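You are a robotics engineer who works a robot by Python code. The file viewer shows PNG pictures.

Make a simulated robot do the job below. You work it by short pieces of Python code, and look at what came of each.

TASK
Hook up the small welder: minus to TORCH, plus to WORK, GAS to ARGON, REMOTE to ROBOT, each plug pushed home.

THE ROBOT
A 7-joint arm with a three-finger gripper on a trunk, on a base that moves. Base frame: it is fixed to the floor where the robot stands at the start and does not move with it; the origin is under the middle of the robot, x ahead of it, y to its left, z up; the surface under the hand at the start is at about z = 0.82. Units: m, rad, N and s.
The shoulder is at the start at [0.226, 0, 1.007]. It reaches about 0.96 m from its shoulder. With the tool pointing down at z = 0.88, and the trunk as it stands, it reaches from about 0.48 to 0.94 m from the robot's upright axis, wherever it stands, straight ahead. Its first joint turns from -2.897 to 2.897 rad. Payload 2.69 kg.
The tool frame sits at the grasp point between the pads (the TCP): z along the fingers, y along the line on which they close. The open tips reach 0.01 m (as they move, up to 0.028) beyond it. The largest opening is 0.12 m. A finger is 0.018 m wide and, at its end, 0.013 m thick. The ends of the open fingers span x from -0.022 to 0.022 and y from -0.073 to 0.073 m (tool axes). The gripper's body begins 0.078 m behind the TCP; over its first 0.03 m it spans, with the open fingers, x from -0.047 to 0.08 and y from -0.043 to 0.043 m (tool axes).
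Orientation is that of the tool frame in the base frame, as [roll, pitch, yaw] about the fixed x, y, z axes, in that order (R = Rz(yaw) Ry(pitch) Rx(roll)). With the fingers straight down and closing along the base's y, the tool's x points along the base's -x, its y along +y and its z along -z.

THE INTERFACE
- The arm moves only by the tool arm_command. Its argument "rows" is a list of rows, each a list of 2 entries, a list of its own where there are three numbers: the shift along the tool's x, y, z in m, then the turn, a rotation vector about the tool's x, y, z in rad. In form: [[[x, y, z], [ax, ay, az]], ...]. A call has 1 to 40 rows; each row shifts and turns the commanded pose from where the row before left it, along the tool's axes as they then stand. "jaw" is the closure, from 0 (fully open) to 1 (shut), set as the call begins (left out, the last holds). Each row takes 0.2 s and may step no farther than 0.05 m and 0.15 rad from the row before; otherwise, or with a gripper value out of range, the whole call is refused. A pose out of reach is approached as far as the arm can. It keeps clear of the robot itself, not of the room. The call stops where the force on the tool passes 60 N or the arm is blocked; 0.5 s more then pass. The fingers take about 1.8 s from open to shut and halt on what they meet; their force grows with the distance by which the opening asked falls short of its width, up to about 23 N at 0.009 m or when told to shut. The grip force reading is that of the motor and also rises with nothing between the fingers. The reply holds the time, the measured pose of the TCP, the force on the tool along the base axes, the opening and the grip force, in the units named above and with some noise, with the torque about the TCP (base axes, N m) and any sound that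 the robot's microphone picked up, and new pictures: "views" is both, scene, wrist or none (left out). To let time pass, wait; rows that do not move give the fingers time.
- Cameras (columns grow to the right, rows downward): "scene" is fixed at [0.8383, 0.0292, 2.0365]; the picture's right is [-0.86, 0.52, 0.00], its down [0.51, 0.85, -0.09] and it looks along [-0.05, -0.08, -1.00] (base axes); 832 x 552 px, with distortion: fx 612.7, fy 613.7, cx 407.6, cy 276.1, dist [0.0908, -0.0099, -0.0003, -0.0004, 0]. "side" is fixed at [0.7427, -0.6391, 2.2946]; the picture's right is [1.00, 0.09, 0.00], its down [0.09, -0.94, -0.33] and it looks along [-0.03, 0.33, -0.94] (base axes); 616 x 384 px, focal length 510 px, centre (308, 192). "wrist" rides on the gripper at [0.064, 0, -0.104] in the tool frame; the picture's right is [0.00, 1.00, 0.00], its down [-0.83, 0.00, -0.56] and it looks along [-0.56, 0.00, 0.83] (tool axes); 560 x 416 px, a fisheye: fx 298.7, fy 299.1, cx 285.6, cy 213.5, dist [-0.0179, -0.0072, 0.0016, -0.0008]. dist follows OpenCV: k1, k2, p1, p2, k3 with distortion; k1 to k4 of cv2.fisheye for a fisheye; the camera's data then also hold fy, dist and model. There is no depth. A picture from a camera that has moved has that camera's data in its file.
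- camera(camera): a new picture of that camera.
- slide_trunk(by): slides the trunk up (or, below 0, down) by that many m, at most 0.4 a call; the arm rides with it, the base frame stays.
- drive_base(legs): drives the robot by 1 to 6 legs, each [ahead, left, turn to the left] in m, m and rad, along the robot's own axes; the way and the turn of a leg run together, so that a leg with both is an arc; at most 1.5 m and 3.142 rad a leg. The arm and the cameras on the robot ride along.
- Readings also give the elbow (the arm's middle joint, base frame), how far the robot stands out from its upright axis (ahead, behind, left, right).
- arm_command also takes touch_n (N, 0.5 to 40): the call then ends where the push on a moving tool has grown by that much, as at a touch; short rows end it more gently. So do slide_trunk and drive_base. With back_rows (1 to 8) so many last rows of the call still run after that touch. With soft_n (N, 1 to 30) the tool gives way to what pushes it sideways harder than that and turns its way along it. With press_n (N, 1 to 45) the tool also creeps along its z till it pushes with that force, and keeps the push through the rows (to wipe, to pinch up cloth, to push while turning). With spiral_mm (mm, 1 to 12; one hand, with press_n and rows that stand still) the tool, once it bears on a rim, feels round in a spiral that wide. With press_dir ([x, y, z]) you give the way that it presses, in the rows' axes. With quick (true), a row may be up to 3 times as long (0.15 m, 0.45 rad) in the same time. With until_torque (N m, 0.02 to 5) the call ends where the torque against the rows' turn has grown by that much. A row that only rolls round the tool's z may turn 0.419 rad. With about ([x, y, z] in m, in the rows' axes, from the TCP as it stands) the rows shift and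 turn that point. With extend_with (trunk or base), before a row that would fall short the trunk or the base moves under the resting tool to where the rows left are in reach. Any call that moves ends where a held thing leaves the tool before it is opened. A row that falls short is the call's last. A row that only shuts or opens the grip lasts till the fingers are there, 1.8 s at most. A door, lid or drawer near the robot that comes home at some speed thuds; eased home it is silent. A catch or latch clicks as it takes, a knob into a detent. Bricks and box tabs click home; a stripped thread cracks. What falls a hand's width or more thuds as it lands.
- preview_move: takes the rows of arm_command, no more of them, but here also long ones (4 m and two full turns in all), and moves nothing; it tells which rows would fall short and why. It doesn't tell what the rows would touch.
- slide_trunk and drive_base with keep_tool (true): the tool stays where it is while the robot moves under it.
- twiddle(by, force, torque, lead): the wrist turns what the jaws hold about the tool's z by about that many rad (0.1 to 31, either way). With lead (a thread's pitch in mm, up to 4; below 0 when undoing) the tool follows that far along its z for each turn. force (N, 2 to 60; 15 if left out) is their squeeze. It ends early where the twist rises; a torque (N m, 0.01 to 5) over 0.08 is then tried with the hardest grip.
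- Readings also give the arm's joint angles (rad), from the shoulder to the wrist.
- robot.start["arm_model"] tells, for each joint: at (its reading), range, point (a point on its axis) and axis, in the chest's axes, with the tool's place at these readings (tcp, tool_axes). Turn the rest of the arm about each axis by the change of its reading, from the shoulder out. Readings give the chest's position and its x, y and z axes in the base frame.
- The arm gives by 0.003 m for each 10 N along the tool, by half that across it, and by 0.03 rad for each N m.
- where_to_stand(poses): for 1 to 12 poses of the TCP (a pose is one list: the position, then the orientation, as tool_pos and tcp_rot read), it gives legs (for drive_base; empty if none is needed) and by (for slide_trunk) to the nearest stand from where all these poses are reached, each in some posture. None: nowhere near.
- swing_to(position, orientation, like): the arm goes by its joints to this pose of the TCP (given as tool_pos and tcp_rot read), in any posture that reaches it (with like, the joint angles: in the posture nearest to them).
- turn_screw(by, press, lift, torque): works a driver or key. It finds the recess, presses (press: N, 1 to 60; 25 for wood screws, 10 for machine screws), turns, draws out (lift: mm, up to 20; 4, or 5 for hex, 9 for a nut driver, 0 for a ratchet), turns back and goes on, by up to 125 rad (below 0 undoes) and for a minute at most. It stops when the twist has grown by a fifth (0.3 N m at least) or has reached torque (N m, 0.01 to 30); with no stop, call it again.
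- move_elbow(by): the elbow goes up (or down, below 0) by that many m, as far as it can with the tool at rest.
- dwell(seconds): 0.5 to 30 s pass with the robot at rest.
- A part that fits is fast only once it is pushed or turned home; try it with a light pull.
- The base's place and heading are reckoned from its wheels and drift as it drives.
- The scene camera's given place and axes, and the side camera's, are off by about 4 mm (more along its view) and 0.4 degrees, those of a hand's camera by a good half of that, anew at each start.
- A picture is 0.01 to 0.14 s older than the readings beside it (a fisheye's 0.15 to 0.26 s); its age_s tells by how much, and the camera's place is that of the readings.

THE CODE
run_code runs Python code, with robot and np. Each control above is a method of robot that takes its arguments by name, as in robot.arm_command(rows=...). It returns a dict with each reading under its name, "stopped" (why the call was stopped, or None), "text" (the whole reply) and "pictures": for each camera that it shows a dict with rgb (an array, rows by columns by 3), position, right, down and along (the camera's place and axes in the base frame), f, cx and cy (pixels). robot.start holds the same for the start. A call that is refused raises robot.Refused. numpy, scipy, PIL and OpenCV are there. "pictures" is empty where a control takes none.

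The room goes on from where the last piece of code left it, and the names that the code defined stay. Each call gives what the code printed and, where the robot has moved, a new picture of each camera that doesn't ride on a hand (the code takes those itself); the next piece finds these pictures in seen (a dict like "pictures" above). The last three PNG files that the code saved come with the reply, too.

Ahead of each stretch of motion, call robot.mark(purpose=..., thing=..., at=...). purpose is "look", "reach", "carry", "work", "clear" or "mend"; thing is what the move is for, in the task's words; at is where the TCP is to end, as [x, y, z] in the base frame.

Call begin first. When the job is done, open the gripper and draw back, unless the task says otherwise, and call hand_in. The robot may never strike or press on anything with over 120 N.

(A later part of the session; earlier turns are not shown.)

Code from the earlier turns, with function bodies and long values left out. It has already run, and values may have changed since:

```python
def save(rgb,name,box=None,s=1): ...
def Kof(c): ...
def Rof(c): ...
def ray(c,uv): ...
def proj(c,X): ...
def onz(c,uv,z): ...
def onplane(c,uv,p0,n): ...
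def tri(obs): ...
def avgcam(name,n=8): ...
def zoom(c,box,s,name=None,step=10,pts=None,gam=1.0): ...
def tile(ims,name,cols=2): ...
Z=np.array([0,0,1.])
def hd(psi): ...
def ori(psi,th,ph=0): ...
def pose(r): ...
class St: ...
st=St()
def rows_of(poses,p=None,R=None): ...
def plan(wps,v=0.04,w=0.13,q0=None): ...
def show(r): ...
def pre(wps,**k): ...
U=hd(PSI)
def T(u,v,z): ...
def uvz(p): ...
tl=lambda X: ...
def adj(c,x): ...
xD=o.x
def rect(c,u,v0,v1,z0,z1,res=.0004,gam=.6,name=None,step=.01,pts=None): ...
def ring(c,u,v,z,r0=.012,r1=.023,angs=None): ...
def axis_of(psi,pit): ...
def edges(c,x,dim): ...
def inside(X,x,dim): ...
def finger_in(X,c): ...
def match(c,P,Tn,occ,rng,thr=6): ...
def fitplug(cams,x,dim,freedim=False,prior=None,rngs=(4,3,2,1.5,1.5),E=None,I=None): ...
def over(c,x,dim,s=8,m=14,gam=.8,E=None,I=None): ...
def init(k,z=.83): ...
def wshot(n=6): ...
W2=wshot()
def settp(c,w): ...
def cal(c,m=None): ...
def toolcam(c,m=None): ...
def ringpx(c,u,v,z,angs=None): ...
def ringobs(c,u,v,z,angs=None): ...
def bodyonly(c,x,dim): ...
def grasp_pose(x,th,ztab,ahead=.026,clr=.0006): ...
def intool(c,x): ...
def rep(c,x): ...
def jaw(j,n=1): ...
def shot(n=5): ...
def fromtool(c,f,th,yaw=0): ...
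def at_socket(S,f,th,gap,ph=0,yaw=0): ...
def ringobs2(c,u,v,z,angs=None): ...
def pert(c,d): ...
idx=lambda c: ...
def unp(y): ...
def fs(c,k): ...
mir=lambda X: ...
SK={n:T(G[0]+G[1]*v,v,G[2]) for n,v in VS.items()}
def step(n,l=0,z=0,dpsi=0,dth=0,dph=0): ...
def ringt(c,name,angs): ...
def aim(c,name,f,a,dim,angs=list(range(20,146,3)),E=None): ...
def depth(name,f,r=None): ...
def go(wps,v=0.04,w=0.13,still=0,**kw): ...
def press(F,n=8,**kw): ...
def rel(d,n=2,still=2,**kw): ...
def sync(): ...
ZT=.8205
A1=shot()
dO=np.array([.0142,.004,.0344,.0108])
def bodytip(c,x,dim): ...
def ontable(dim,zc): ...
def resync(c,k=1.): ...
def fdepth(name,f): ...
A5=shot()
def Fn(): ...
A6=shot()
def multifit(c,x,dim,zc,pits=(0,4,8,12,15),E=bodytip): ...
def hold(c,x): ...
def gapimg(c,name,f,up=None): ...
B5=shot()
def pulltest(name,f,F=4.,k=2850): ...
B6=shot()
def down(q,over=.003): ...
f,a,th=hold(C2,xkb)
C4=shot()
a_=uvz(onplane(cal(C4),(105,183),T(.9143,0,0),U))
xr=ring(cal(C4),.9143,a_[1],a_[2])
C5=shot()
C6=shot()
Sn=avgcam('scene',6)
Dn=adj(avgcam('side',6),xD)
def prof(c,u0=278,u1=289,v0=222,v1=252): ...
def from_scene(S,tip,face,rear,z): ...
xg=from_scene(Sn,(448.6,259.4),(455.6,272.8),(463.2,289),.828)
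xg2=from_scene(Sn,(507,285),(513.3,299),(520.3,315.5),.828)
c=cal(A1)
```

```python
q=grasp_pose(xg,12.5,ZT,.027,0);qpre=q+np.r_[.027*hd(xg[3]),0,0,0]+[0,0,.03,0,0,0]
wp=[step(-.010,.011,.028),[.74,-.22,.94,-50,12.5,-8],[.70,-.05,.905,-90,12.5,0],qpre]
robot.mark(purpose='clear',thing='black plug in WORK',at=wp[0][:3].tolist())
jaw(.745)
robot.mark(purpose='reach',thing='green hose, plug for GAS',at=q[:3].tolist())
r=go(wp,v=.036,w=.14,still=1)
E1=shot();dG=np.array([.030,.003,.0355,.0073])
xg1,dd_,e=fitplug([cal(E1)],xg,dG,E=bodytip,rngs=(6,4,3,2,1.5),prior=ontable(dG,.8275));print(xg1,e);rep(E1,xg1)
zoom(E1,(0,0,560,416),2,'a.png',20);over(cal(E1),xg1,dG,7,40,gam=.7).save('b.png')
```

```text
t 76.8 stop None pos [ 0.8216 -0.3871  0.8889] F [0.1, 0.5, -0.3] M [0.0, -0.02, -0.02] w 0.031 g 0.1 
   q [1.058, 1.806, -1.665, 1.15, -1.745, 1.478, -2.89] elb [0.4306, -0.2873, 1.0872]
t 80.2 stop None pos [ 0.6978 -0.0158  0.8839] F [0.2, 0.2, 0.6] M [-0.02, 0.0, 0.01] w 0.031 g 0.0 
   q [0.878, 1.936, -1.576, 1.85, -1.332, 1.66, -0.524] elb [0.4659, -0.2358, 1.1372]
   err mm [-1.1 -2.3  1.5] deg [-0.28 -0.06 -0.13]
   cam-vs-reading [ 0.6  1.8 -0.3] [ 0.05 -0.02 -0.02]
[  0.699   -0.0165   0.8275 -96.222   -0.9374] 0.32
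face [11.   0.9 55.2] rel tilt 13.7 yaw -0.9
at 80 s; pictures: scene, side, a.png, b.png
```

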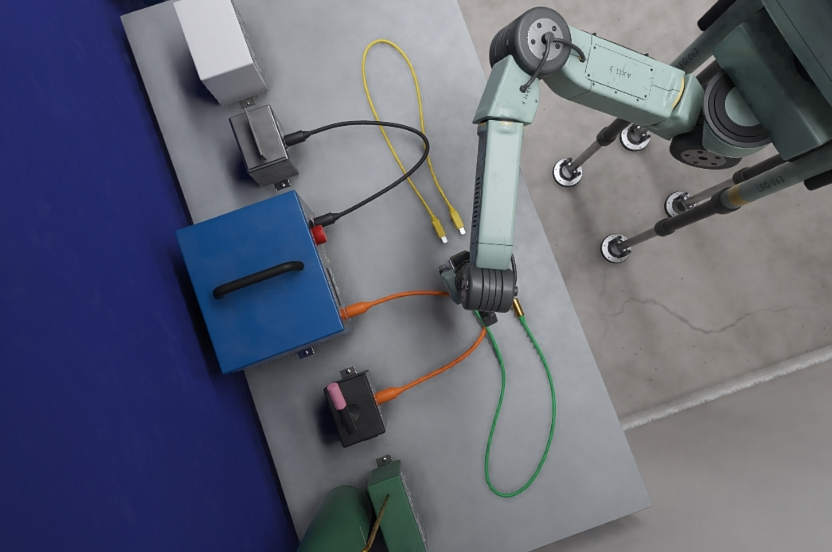

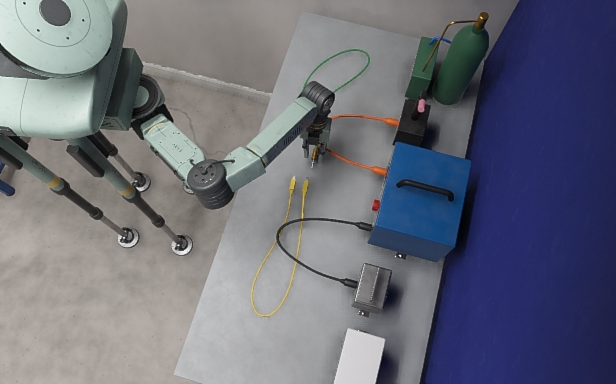

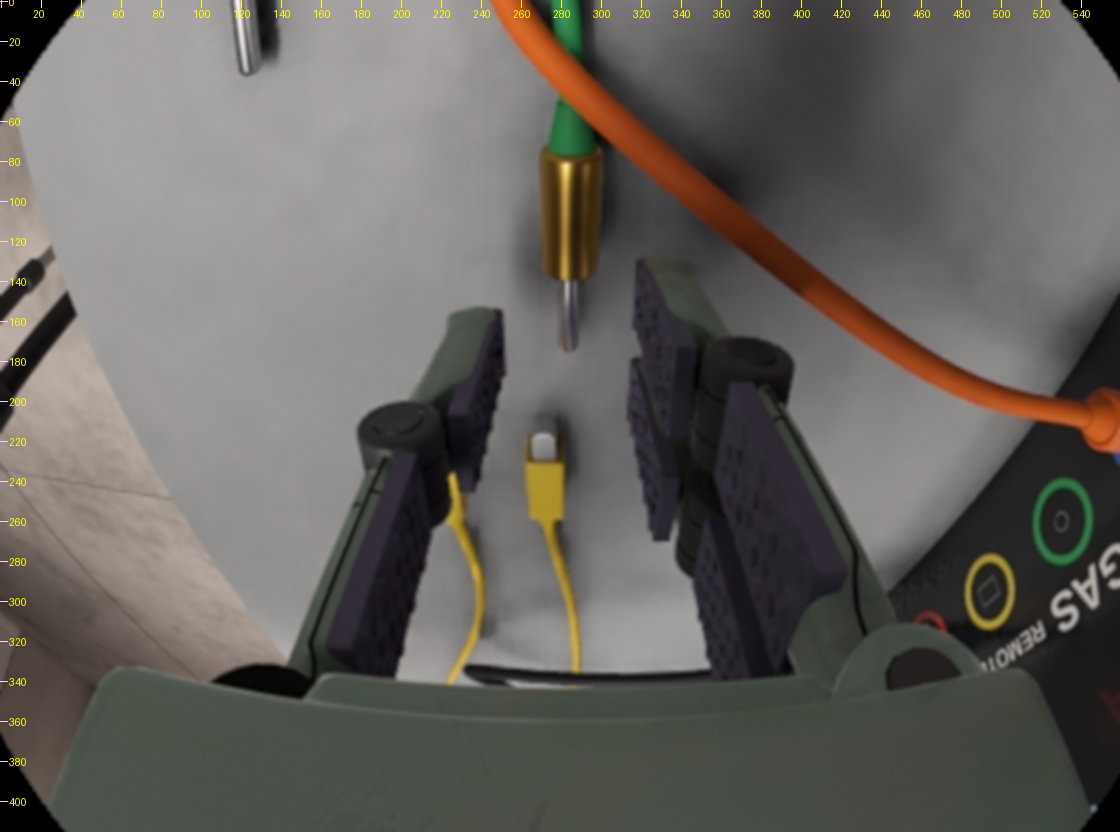

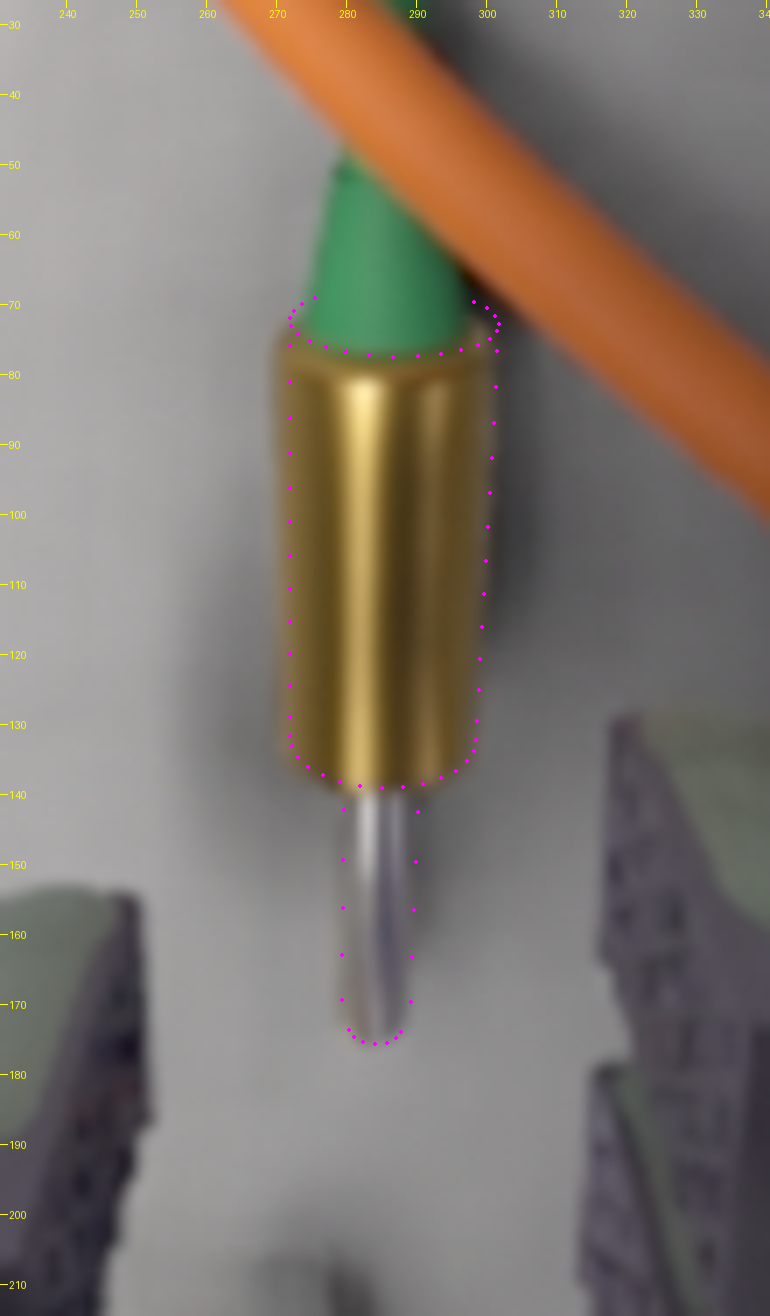

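```python
dG=np.array([.030,.003,.0345,.0078])
xg1=np.r_[xg1[:3]+[-.0003,0,.0007],-95.4,0]
xg1,_,e=fitplug([cal(E1)],xg1,dG,E=bodytip,rngs=(1.5,1.2),prior=lambda x:np.r_[ontable(dG,.8282)(x),x[4]/.5]);print(xg1,e)
h=hd(xg1[3]);lat=np.cross(Z,h)
for z in(.834,.84):
    print(z,[np.round([-(X-xg1[:3])@h,(X-xg1[:3])@lat],4) for X in [onz(cal(E1),uv,z) for uv in[(285,53),(302,69),(322,86),(340,101),(362,119)]]])
print([np.round([-(X-xg[:3])@h,(X-xg[:3])@lat],4) for X in [onz(Sn,uv,.837) for uv in[(465,295.5),(459,293.6),(452,292.2),(445,291.3)]]])
over(cal(E1),xg1,dG,7,20,gam=.7).save('b.png');zoom(E1,(240,195,305,280),11,'a.png',gam=.8)
```

```text
[  0.6986  -0.0162   0.8281 -95.5587  -1.815 ] 0.25
0.834 [array([ 0.0472, -0.0002]), array([0.0392, 0.0078]), array([0.0306, 0.0177]), array([0.0229, 0.0274]), array([0.0132, 0.0403])]
0.84 [array([ 0.0489, -0.0003]), array([0.0412, 0.0074]), array([0.033 , 0.0169]), array([0.0256, 0.0262]), array([0.0164, 0.0385])]
[array([0.0485, 0.0039]), array([0.0401, 0.0128]), array([0.0317, 0.024 ]), array([0.0243, 0.0356])]
at 80 s; pictures: b.png, a.png
```

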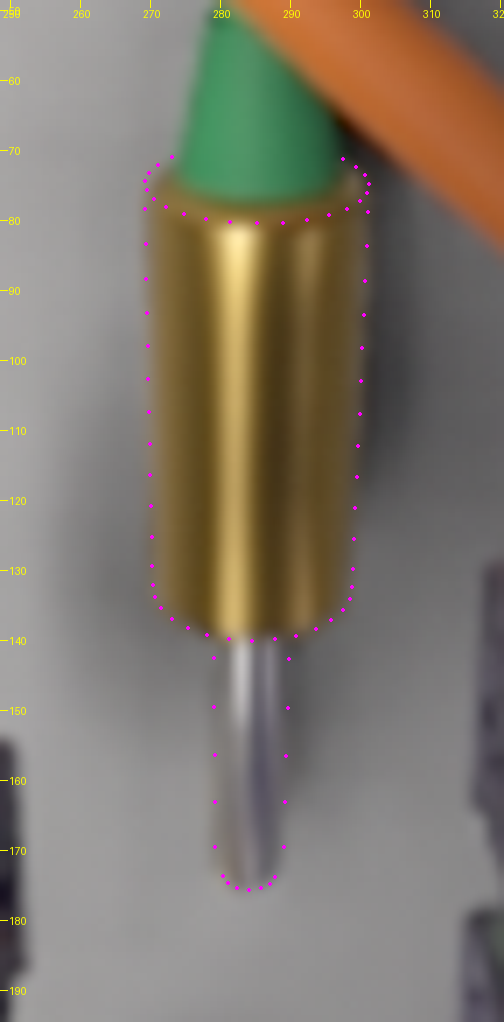

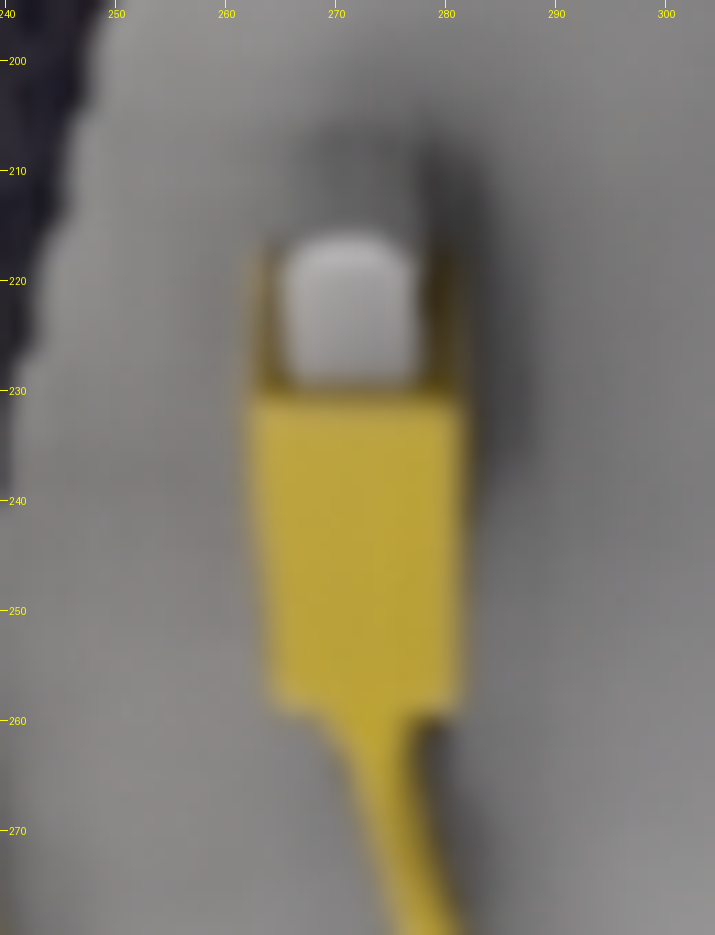

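```python
resync(E1,.7);xg1[4]=0
q=grasp_pose(xg1,12.5,ZT,.0268,0);H=np.r_[h,0,0,0];UP=np.r_[Z,0,0,0]
r=go([q+.030*H+.014*UP,q+.027*H+.004*UP,q+.018*H+.0025*UP,q+.002*UP],v=.008,jaw=.815,touch_n=5)
E2=shot()
xgb,_,e=fitplug([cal(E2)],xg1,dG,E=bodytip,rngs=(4,3,2,1.5,1.2),prior=lambda x:np.r_[ontable(dG,.8282)(x),x[4]/1]);print(xgb,e);rep(E2,xgb)
zoom(E2,(0,0,560,416),2,'a.png',20);over(cal(E2),xgb,dG,7,45,gam=.7).save('b.png')
```

```text
t 83.0 stop None pos [0.7041 0.0153 0.8549] F [0.0, -0.8, 0.9] M [-0.03, -0.03, -0.03] w 0.022 g 0.4 
   q [0.798, 1.901, -1.627, 1.841, -1.363, 1.627, -0.452] elb [0.4919, -0.2196, 1.123]
   err mm [ 2.4 -0.5  0.5] deg [ 0.04 -0.26 -0.27]
   cam-vs-reading [-1.8  0.2  0.3] [ 0.05 -0.15  0.08]
[  0.6972  -0.0193   0.8285 -95.3579   0.482 ] 0.16
face [-28.5  -2.6  33.5] rel tilt 11.9 yaw 0.4
at 83 s; pictures: scene, side, a.png, b.png
```

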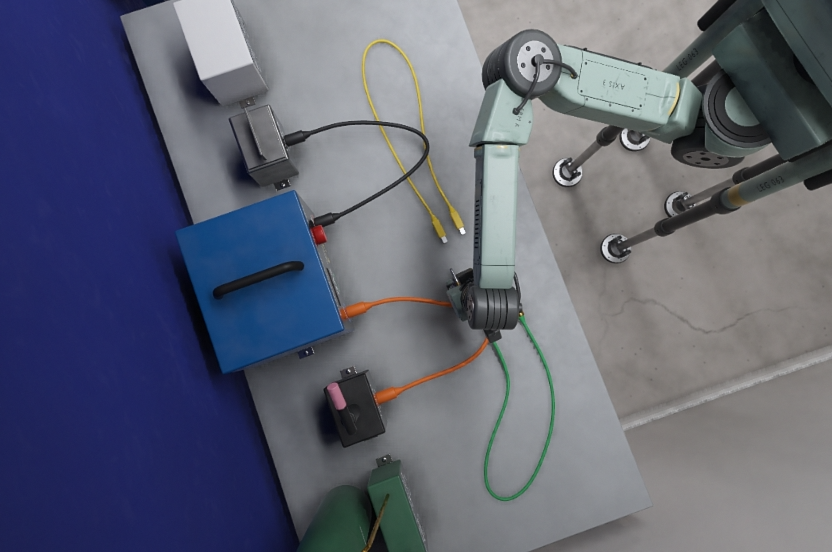

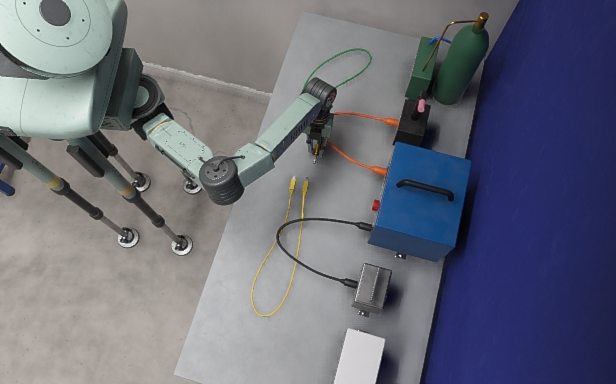

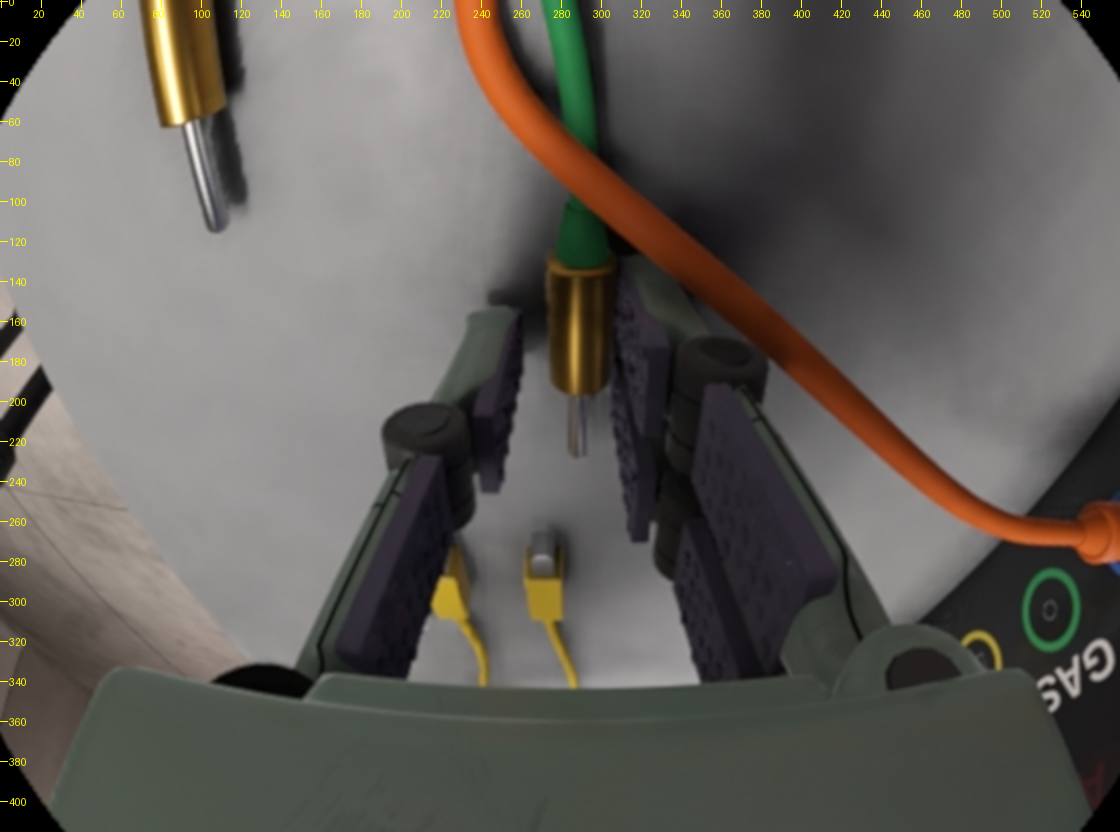

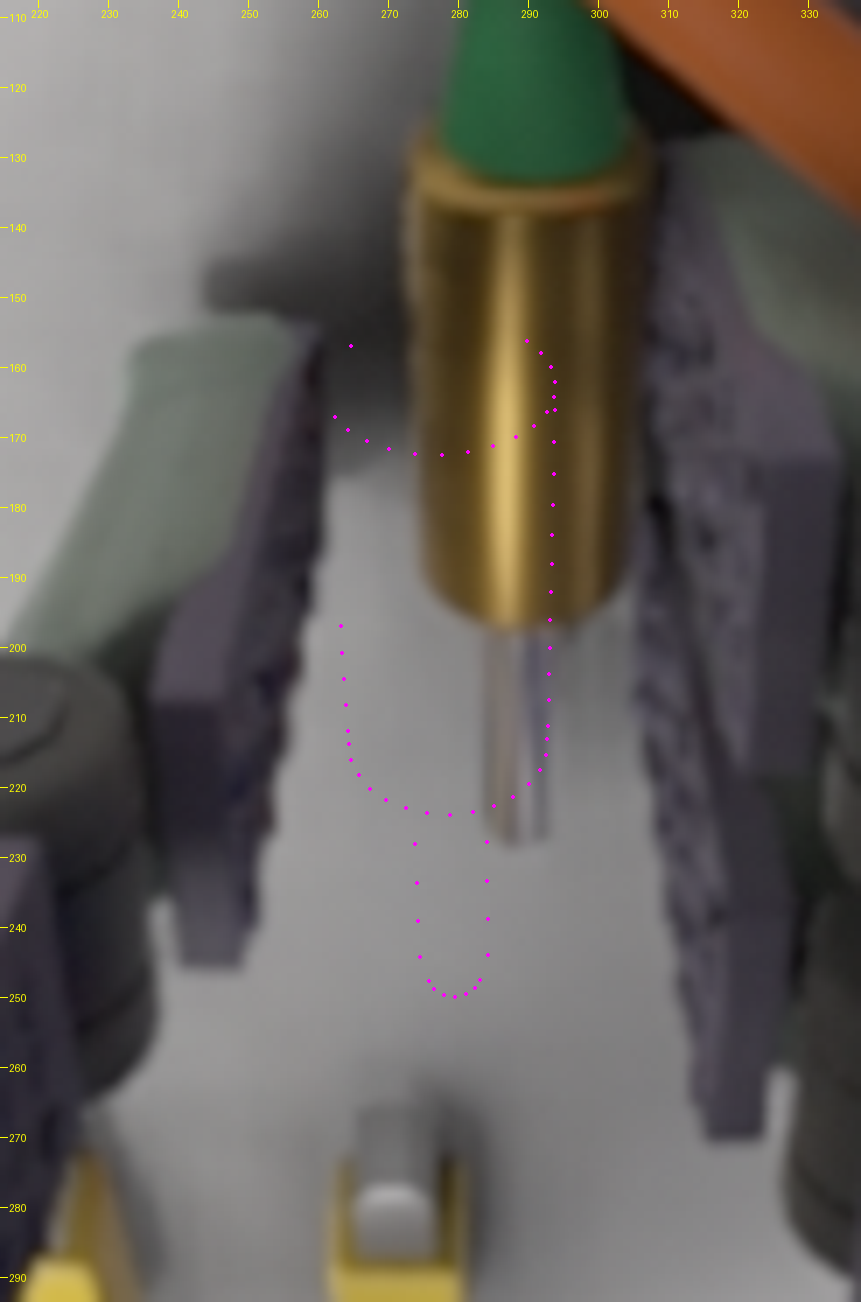

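```python
flat=lambda x:np.r_[ontable(dG,.8282)(x),x[4]/.7]
x0=np.r_[onz(cal(E2),(289.5,188),.8282),-96,0]
xgb,_,e=fitplug([cal(E2)],x0,dG,E=bodytip,rngs=(3,2,1.5,1.2),prior=flat);print(xgb,e);rep(E2,xgb)
resync(E2,.7)
robot.mark(purpose='mend',thing='green hose plug, out from under the orange lead',at=[.753,-.080,.853])
r=go([st.q+np.r_[.002*lat,0,0,0]-.005*UP],v=.0016,touch_n=2.5)
E2b=shot();f,a,th=hold(E2b,xgb);zg=st.q[2]
jaw(1)
assert .0145<st.r['gripper_width']<.0175
q0=st.q.copy()
r=go([[q0[0]+.001,q0[1]-.012,zg+.006,-88,12.5],[.722,-.045,zg+.008,-58,12.5],[.753,-.080,zg+.003,-35,12.5]],v=.016,w=.12)
r=go([st.q-.006*UP],v=.002,touch_n=2.5)
E3=shot();zoom(E3,(0,0,560,416),2.4,'a.png',20)
```

```text
[  0.7049  -0.0011   0.8282 -95.2717  -0.897 ] 0.28
face [-10.    3.2  29.8] rel tilt 13.3 yaw 0.5
t 84.5 stop stopped in row 5: the force on the tool changed by as much as was asked; the commanded pose now lies on the row's line, as far along as the tool got pos [0.7041 0.0157 0.8515] F [-0.5, -0.6, 0.2] M [0.04, -0.03, 0.03] w 0.0215 g 0.0 
   q [0.798, 1.897, -1.63, 1.84, -1.368, 1.621, -0.454] elb [0.4898, -0.22, 1.1213]
   err mm [ 0.   0.3 -0. ] deg [ 0.04 -0.32 -0.15]
   cam-vs-reading [-0.5 -0.1  0.9] [ 0.15 -0.03 -0.05]
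t 85.2 stop None pos [0.7043 0.0154 0.8515] F [0.7, -0.8, 0.4] M [0.02, 0.03, -0.08] w 0.0162 g 22.3 
   q [0.798, 1.897, -1.63, 1.84, -1.368, 1.621, -0.454] elb [0.4898, -0.22, 1.1213]
t 87.9 stop None pos [ 0.7523 -0.0809  0.8548] F [0.4, -0.2, -0.4] M [0.04, 0.04, -0.05] w 0.0162 g 22.6 
   q [1.04, 1.819, -1.562, 1.838, -1.546, 1.478, -1.723] elb [0.4326, -0.2819, 1.0993]
   err mm [-0.7 -0.9  0.3] deg [-0.07 -0.15 -0.15]
t 89.5 stop stopped in row 4: the force on the tool changed by as much as was asked; the commanded pose now lies on the row's line, as far along as the tool got pos [ 0.7518 -0.0798  0.8529] F [-0.4, 0.6, 0.9] M [0.02, -0.04, -0.07] w 0.0162 g 23.2 
   q [1.038, 1.815, -1.567, 1.838, -1.552, 1.475, -1.719] elb [0.4342, -0.2838, 1.0966]
   err mm [-1.2  0.2  0. ] deg [ 0.01 -0.14 -0.14]
   cam-vs-reading [ 1.2 -0.7 -0.2] [0.11 0.01 0.01]
at 89 s; pictures: scene, side, a.png
```

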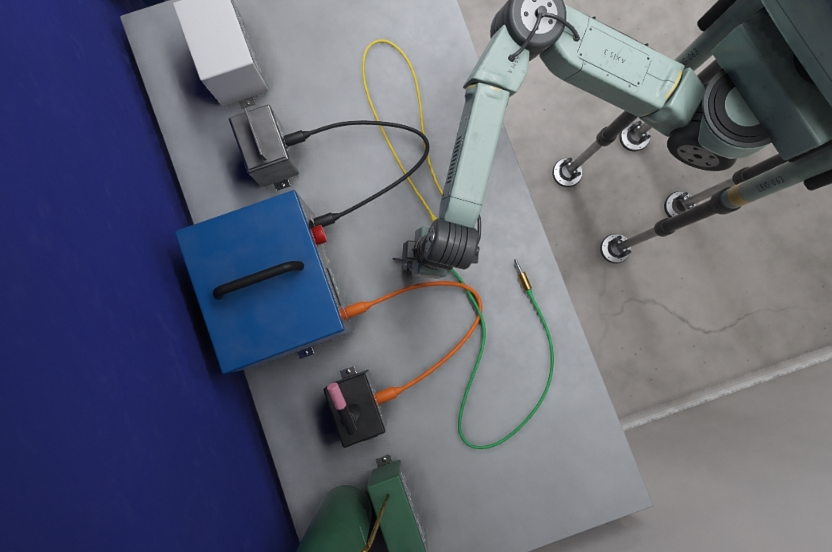

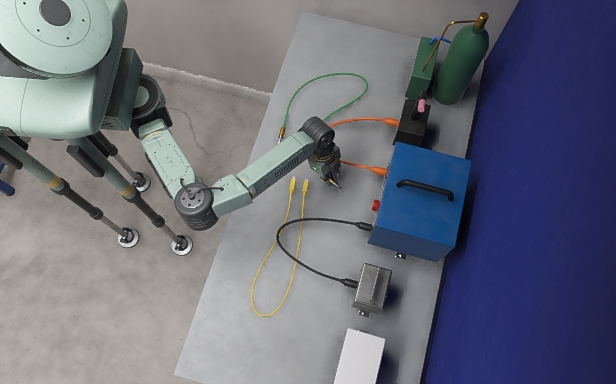

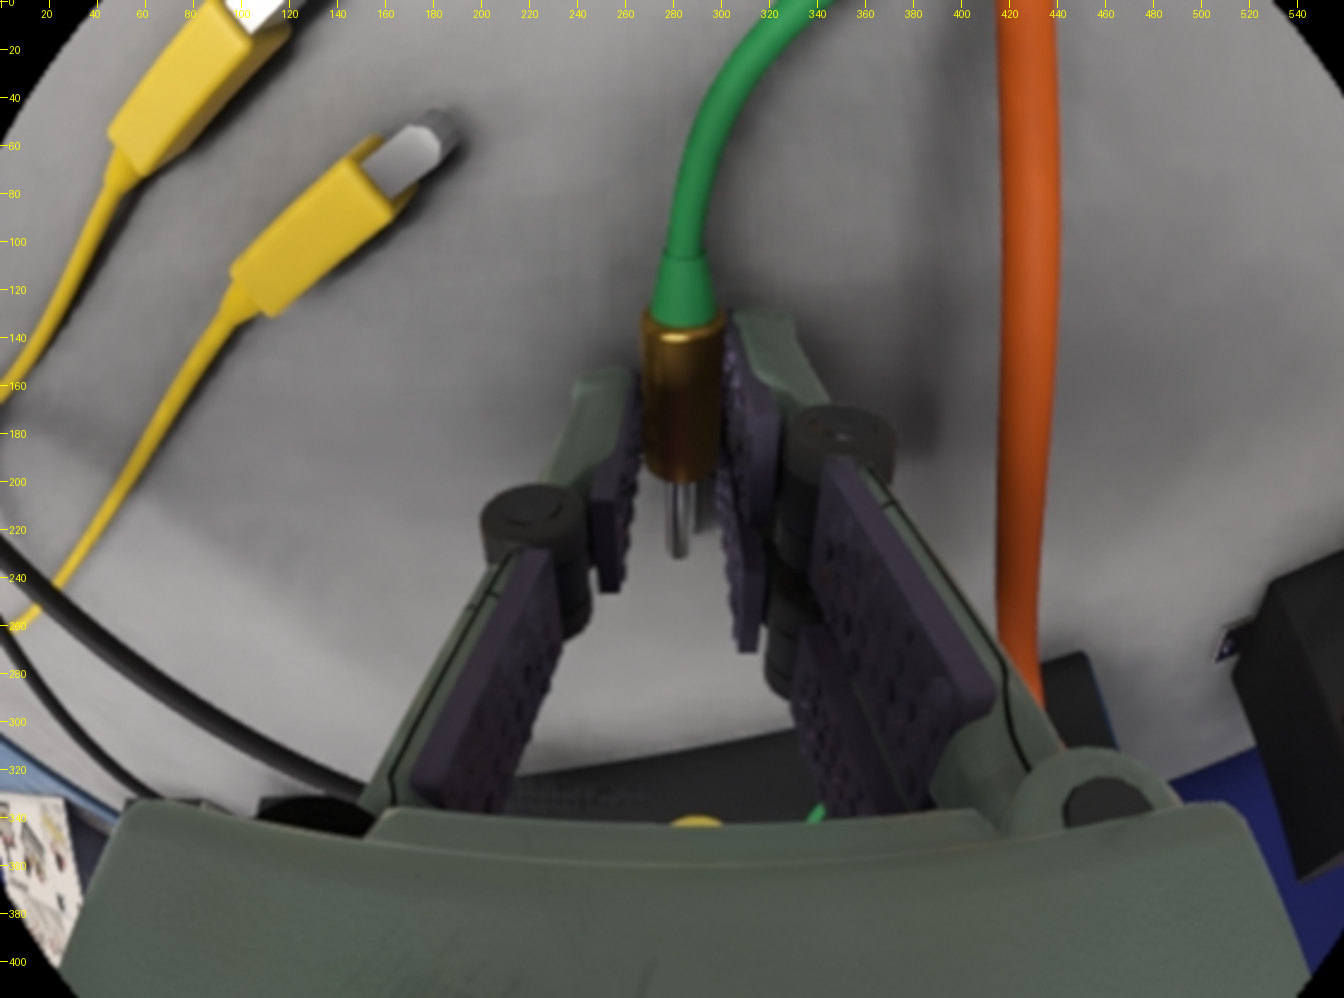

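```python
resync(E3,.7);h=hd(st.q[3]);H=np.r_[h,0,0,0]
robot.mark(purpose='mend',thing='green hose plug, grip further back',at=(st.q[:3]-.017*h).tolist())
jaw(.80)
r=go([st.q-.004*H+.0012*UP,st.q-.0165*H+.0012*UP],v=.007)
E4=shot()
x0=fromtool(E4,np.array([-.0268,0,.033]),12.5)
xgb,_,e=fitplug([cal(E4)],x0,dG,E=bodytip,rngs=(5,3,2,1.5,1.2),prior=flat);print(xgb,e);rep(E4,xgb)
over(cal(E4),xgb,dG,7,45,gam=.7).save('b.png')
```

```text
t 90.0 stop None pos [ 0.7518 -0.0798  0.853 ] F [0.2, 0.0, 0.4] M [0.01, -0.01, -0.03] w 0.0242 g 0.0 
   q [1.038, 1.815, -1.567, 1.838, -1.55, 1.475, -1.717] elb [0.4342, -0.2838, 1.0966]
t 91.3 stop None pos [ 0.7386 -0.0704  0.8532] F [-0.4, 0.3, -1.3] M [-0.04, -0.05, -0.02] w 0.0248 g 0.4 
   q [1.049, 1.824, -1.559, 1.89, -1.546, 1.477, -1.676] elb [0.4286, -0.286, 1.0994]
   err mm [-0.5  0.2 -0.8] deg [-0.02 -0.18 -0.14]
   cam-vs-reading [ 1.3  0.6 -1.1] [0.09 0.03 0.05]
[  0.7669  -0.0906   0.8282 -35.9357  -0.0612] 0.11
face [-28.3  -1.   31.4] rel tilt 12.7 yaw -0.8
at 91 s; pictures: scene, side, b.png
```

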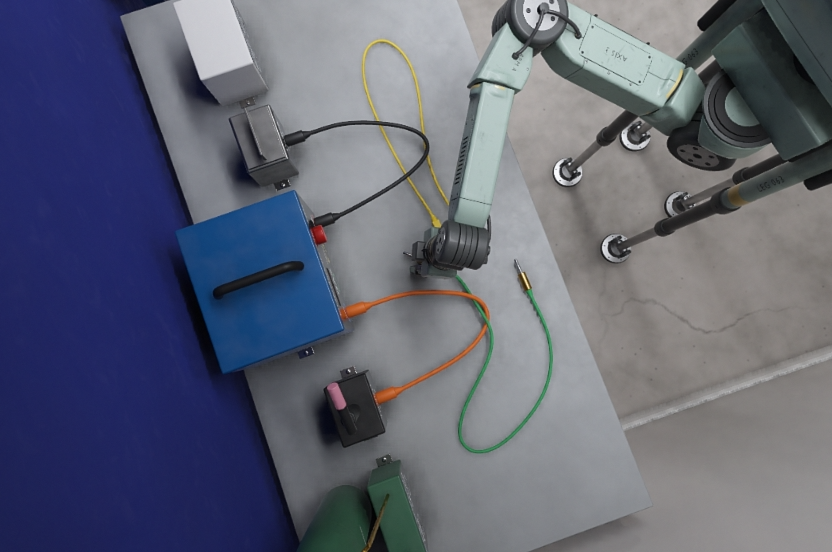

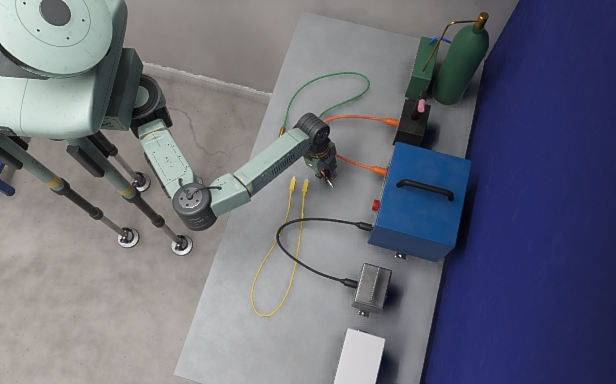

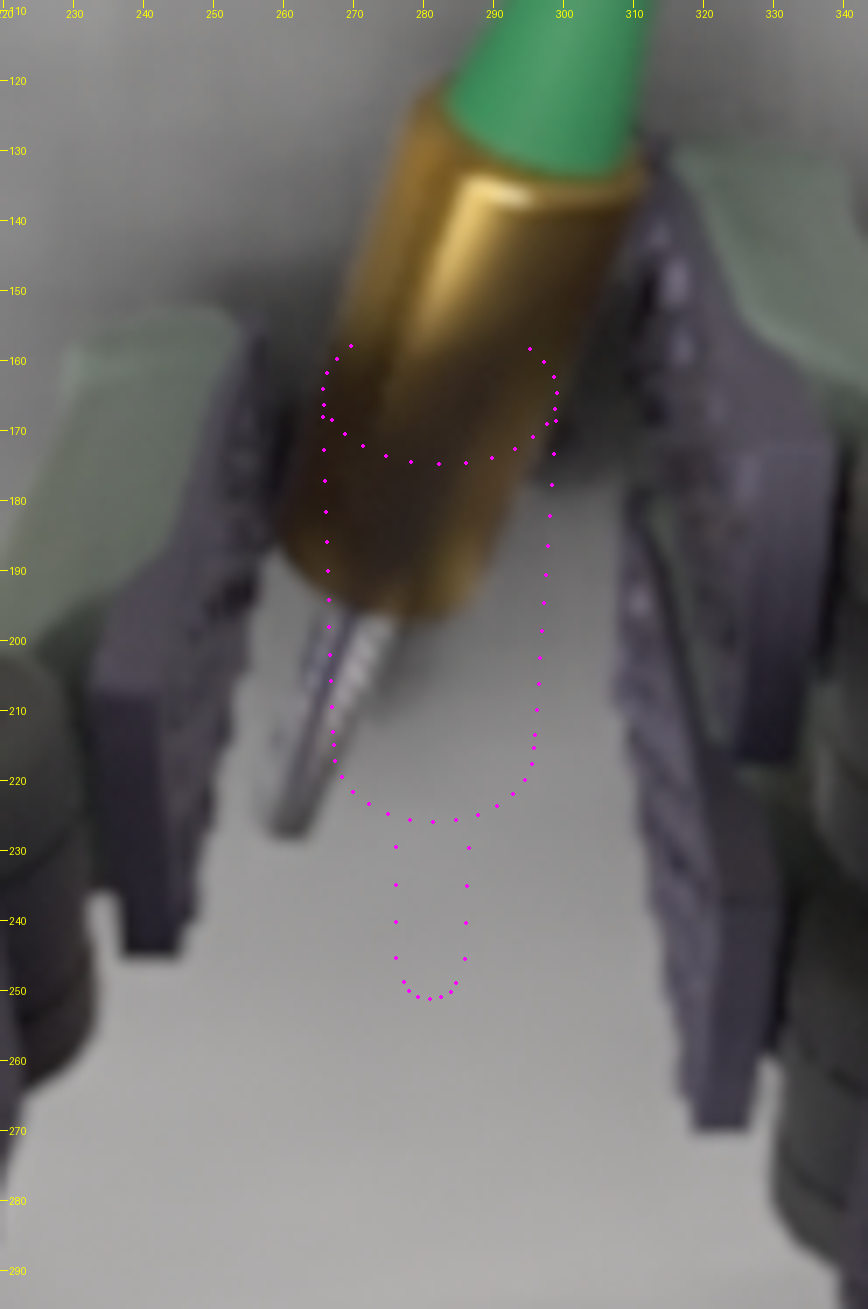

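```python
def ginit(c,tip,rear,z=.8282):
    t=onz(cal(c),tip,z);b=onz(cal(c),rear,z);d=t-b;psi=np.degrees(np.arctan2(d[1],d[0]));return np.r_[t-.030*hd(psi),psi,0]
xgb,_,e=fitplug([cal(E4)],ginit(E4,(260.5,225.5),(296,127)),dG,E=bodytip,rngs=(3,2,1.5,1.2),prior=flat);print(xgb,e);rep(E4,xgb)
resync(E4,.7)
x_=xgb.copy();x_[3]-=3;q=grasp_pose(x_,12.5,ZT,.012,.0015);print(q,st.q)
r=go([q],v=.007,w=.09,jaw=.66,still=1)
E5=shot();zoom(E5,(0,0,560,416),2.4,'a.png',20)
```

```text
[  0.7474  -0.0815   0.8286 -51.3455   0.6793] 0.23
face [-7.7 -4.7 26.4] rel tilt 11.9 yaw -16.2
[  0.7372  -0.0672   0.8539 -54.3455  12.5      0.    ] [  0.7392  -0.0702   0.8531 -35.      12.5      0.    ]
t 92.8 stop None pos [ 0.738  -0.0658  0.8546] F [-1.0, -0.5, 0.2] M [-0.02, 0.0, -0.02] w 0.0406 g 0.1 
   q [0.997, 1.852, -1.585, 1.855, -1.52, 1.527, -1.332] elb [0.4411, -0.272, 1.1069]
   err mm [0.8 1.4 0.7] deg [ 0.03 -0.22 -0.13]
   cam-vs-reading [-0.1 -0.8  0.9] [0.03 0.05 0.04]
at 93 s; pictures: scene, side, a.png
```

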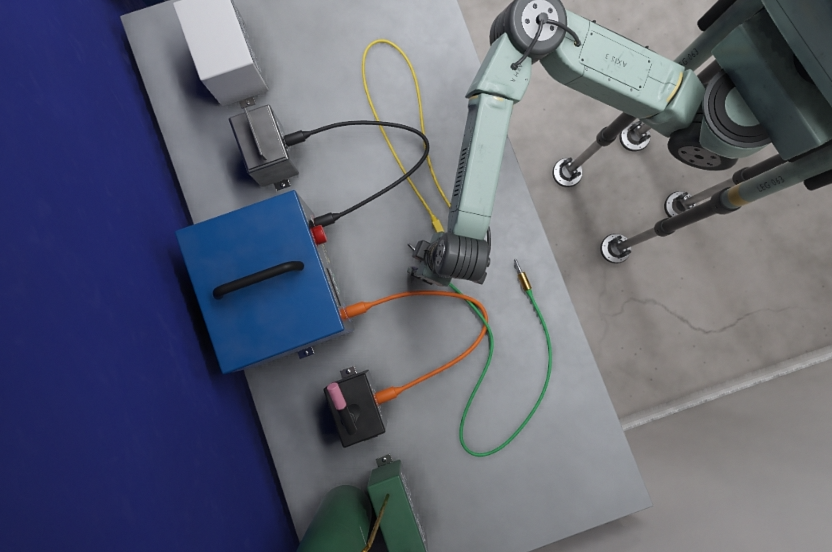

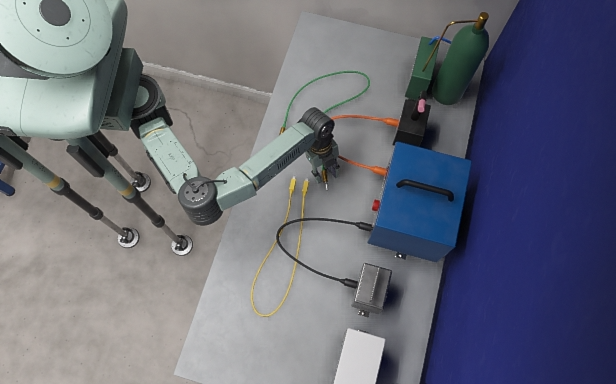

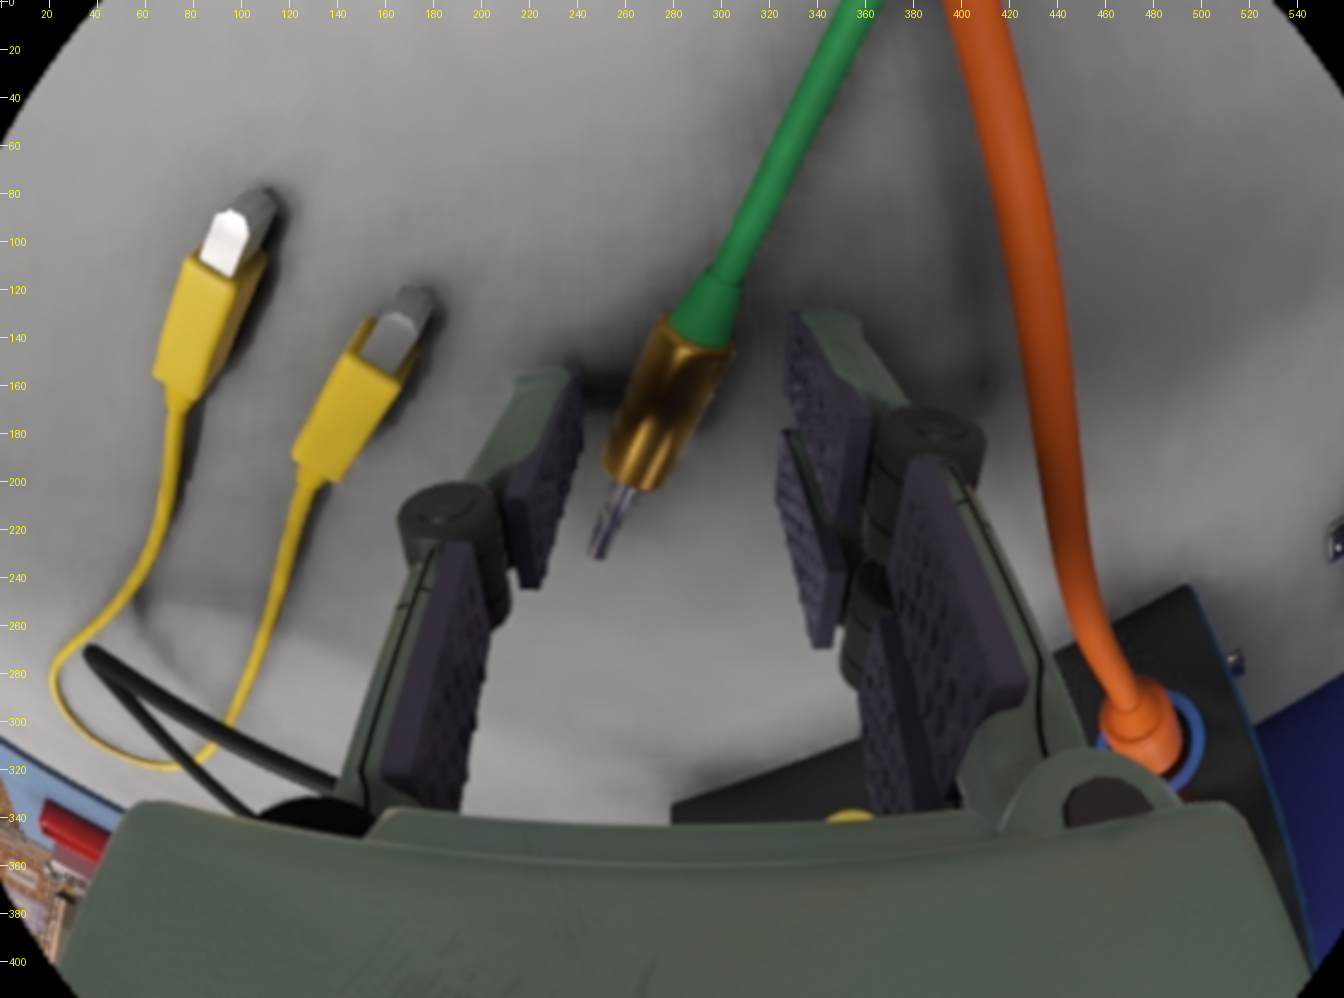

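```python
xgb,_,e=fitplug([cal(E5)],ginit(E5,(248,229.5),(292,137)),dG,E=bodytip,rngs=(3,2,1.5,1.2),prior=flat);print(xgb,e);rep(E5,xgb)
resync(E5,.7)
q=grasp_pose(xgb,12.5,ZT,.0268,0);print(q)
r=go([q+.002*UP],v=.008,w=.11)
r=go([q-.003*UP],v=.0016,touch_n=2.5)
E6=shot()
xgc,_,e=fitplug([cal(E6)],xgb,dG,E=bodytip,rngs=(4,3,2,1.5,1.2),prior=flat);print(xgc,e);rep(E6,xgc)
tile([over(cal(E5),xgb,dG,6,25,gam=.7),over(cal(E6),xgc,dG,6,45,gam=.7)],'b.png')
```

```text
[  0.7414  -0.0881   0.829  -75.3656   1.3   ] 0.25
face [-13.6 -10.   29.7] rel tilt 11.1 yaw -20.9
[  0.7333  -0.057    0.8524 -75.3656  12.5      0.    ]
t 94.2 stop None pos [ 0.7334 -0.0574  0.8538] F [-0.7, -0.3, -0.4] M [0.02, 0.01, 0.0] w 0.0406 g 0.0 
   q [0.937, 1.873, -1.616, 1.815, -1.47, 1.581, -0.958] elb [0.4593, -0.2572, 1.1118]
   err mm [ 0.1 -0.4 -0.6] deg [-0.18 -0.2  -0.15]
t 95.5 stop stopped in row 4: the force on the tool changed by as much as was asked; the commanded pose now lies on the row's line, as far along as the tool got pos [ 0.7334 -0.0576  0.8535] F [-0.2, -0.5, 0.3] M [-0.01, -0.02, -0.02] w 0.0406 g 0.1 
   q [0.937, 1.871, -1.618, 1.817, -1.473, 1.578, -0.96] elb [0.4558, -0.259, 1.1138]
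   err mm [ 0.1 -0.6 -0. ] deg [-0.12 -0.18 -0.15]
   cam-vs-reading [-1.8  0.1 -1.3] [ 0.09 -0.08  0.19]
[  0.7416  -0.0873   0.8296 -75.9879   2.418 ] 0.21
face [-25.3   1.2  29.4] rel tilt 10.2 yaw -0.6
at 96 s; pictures: scene, side, b.png
```

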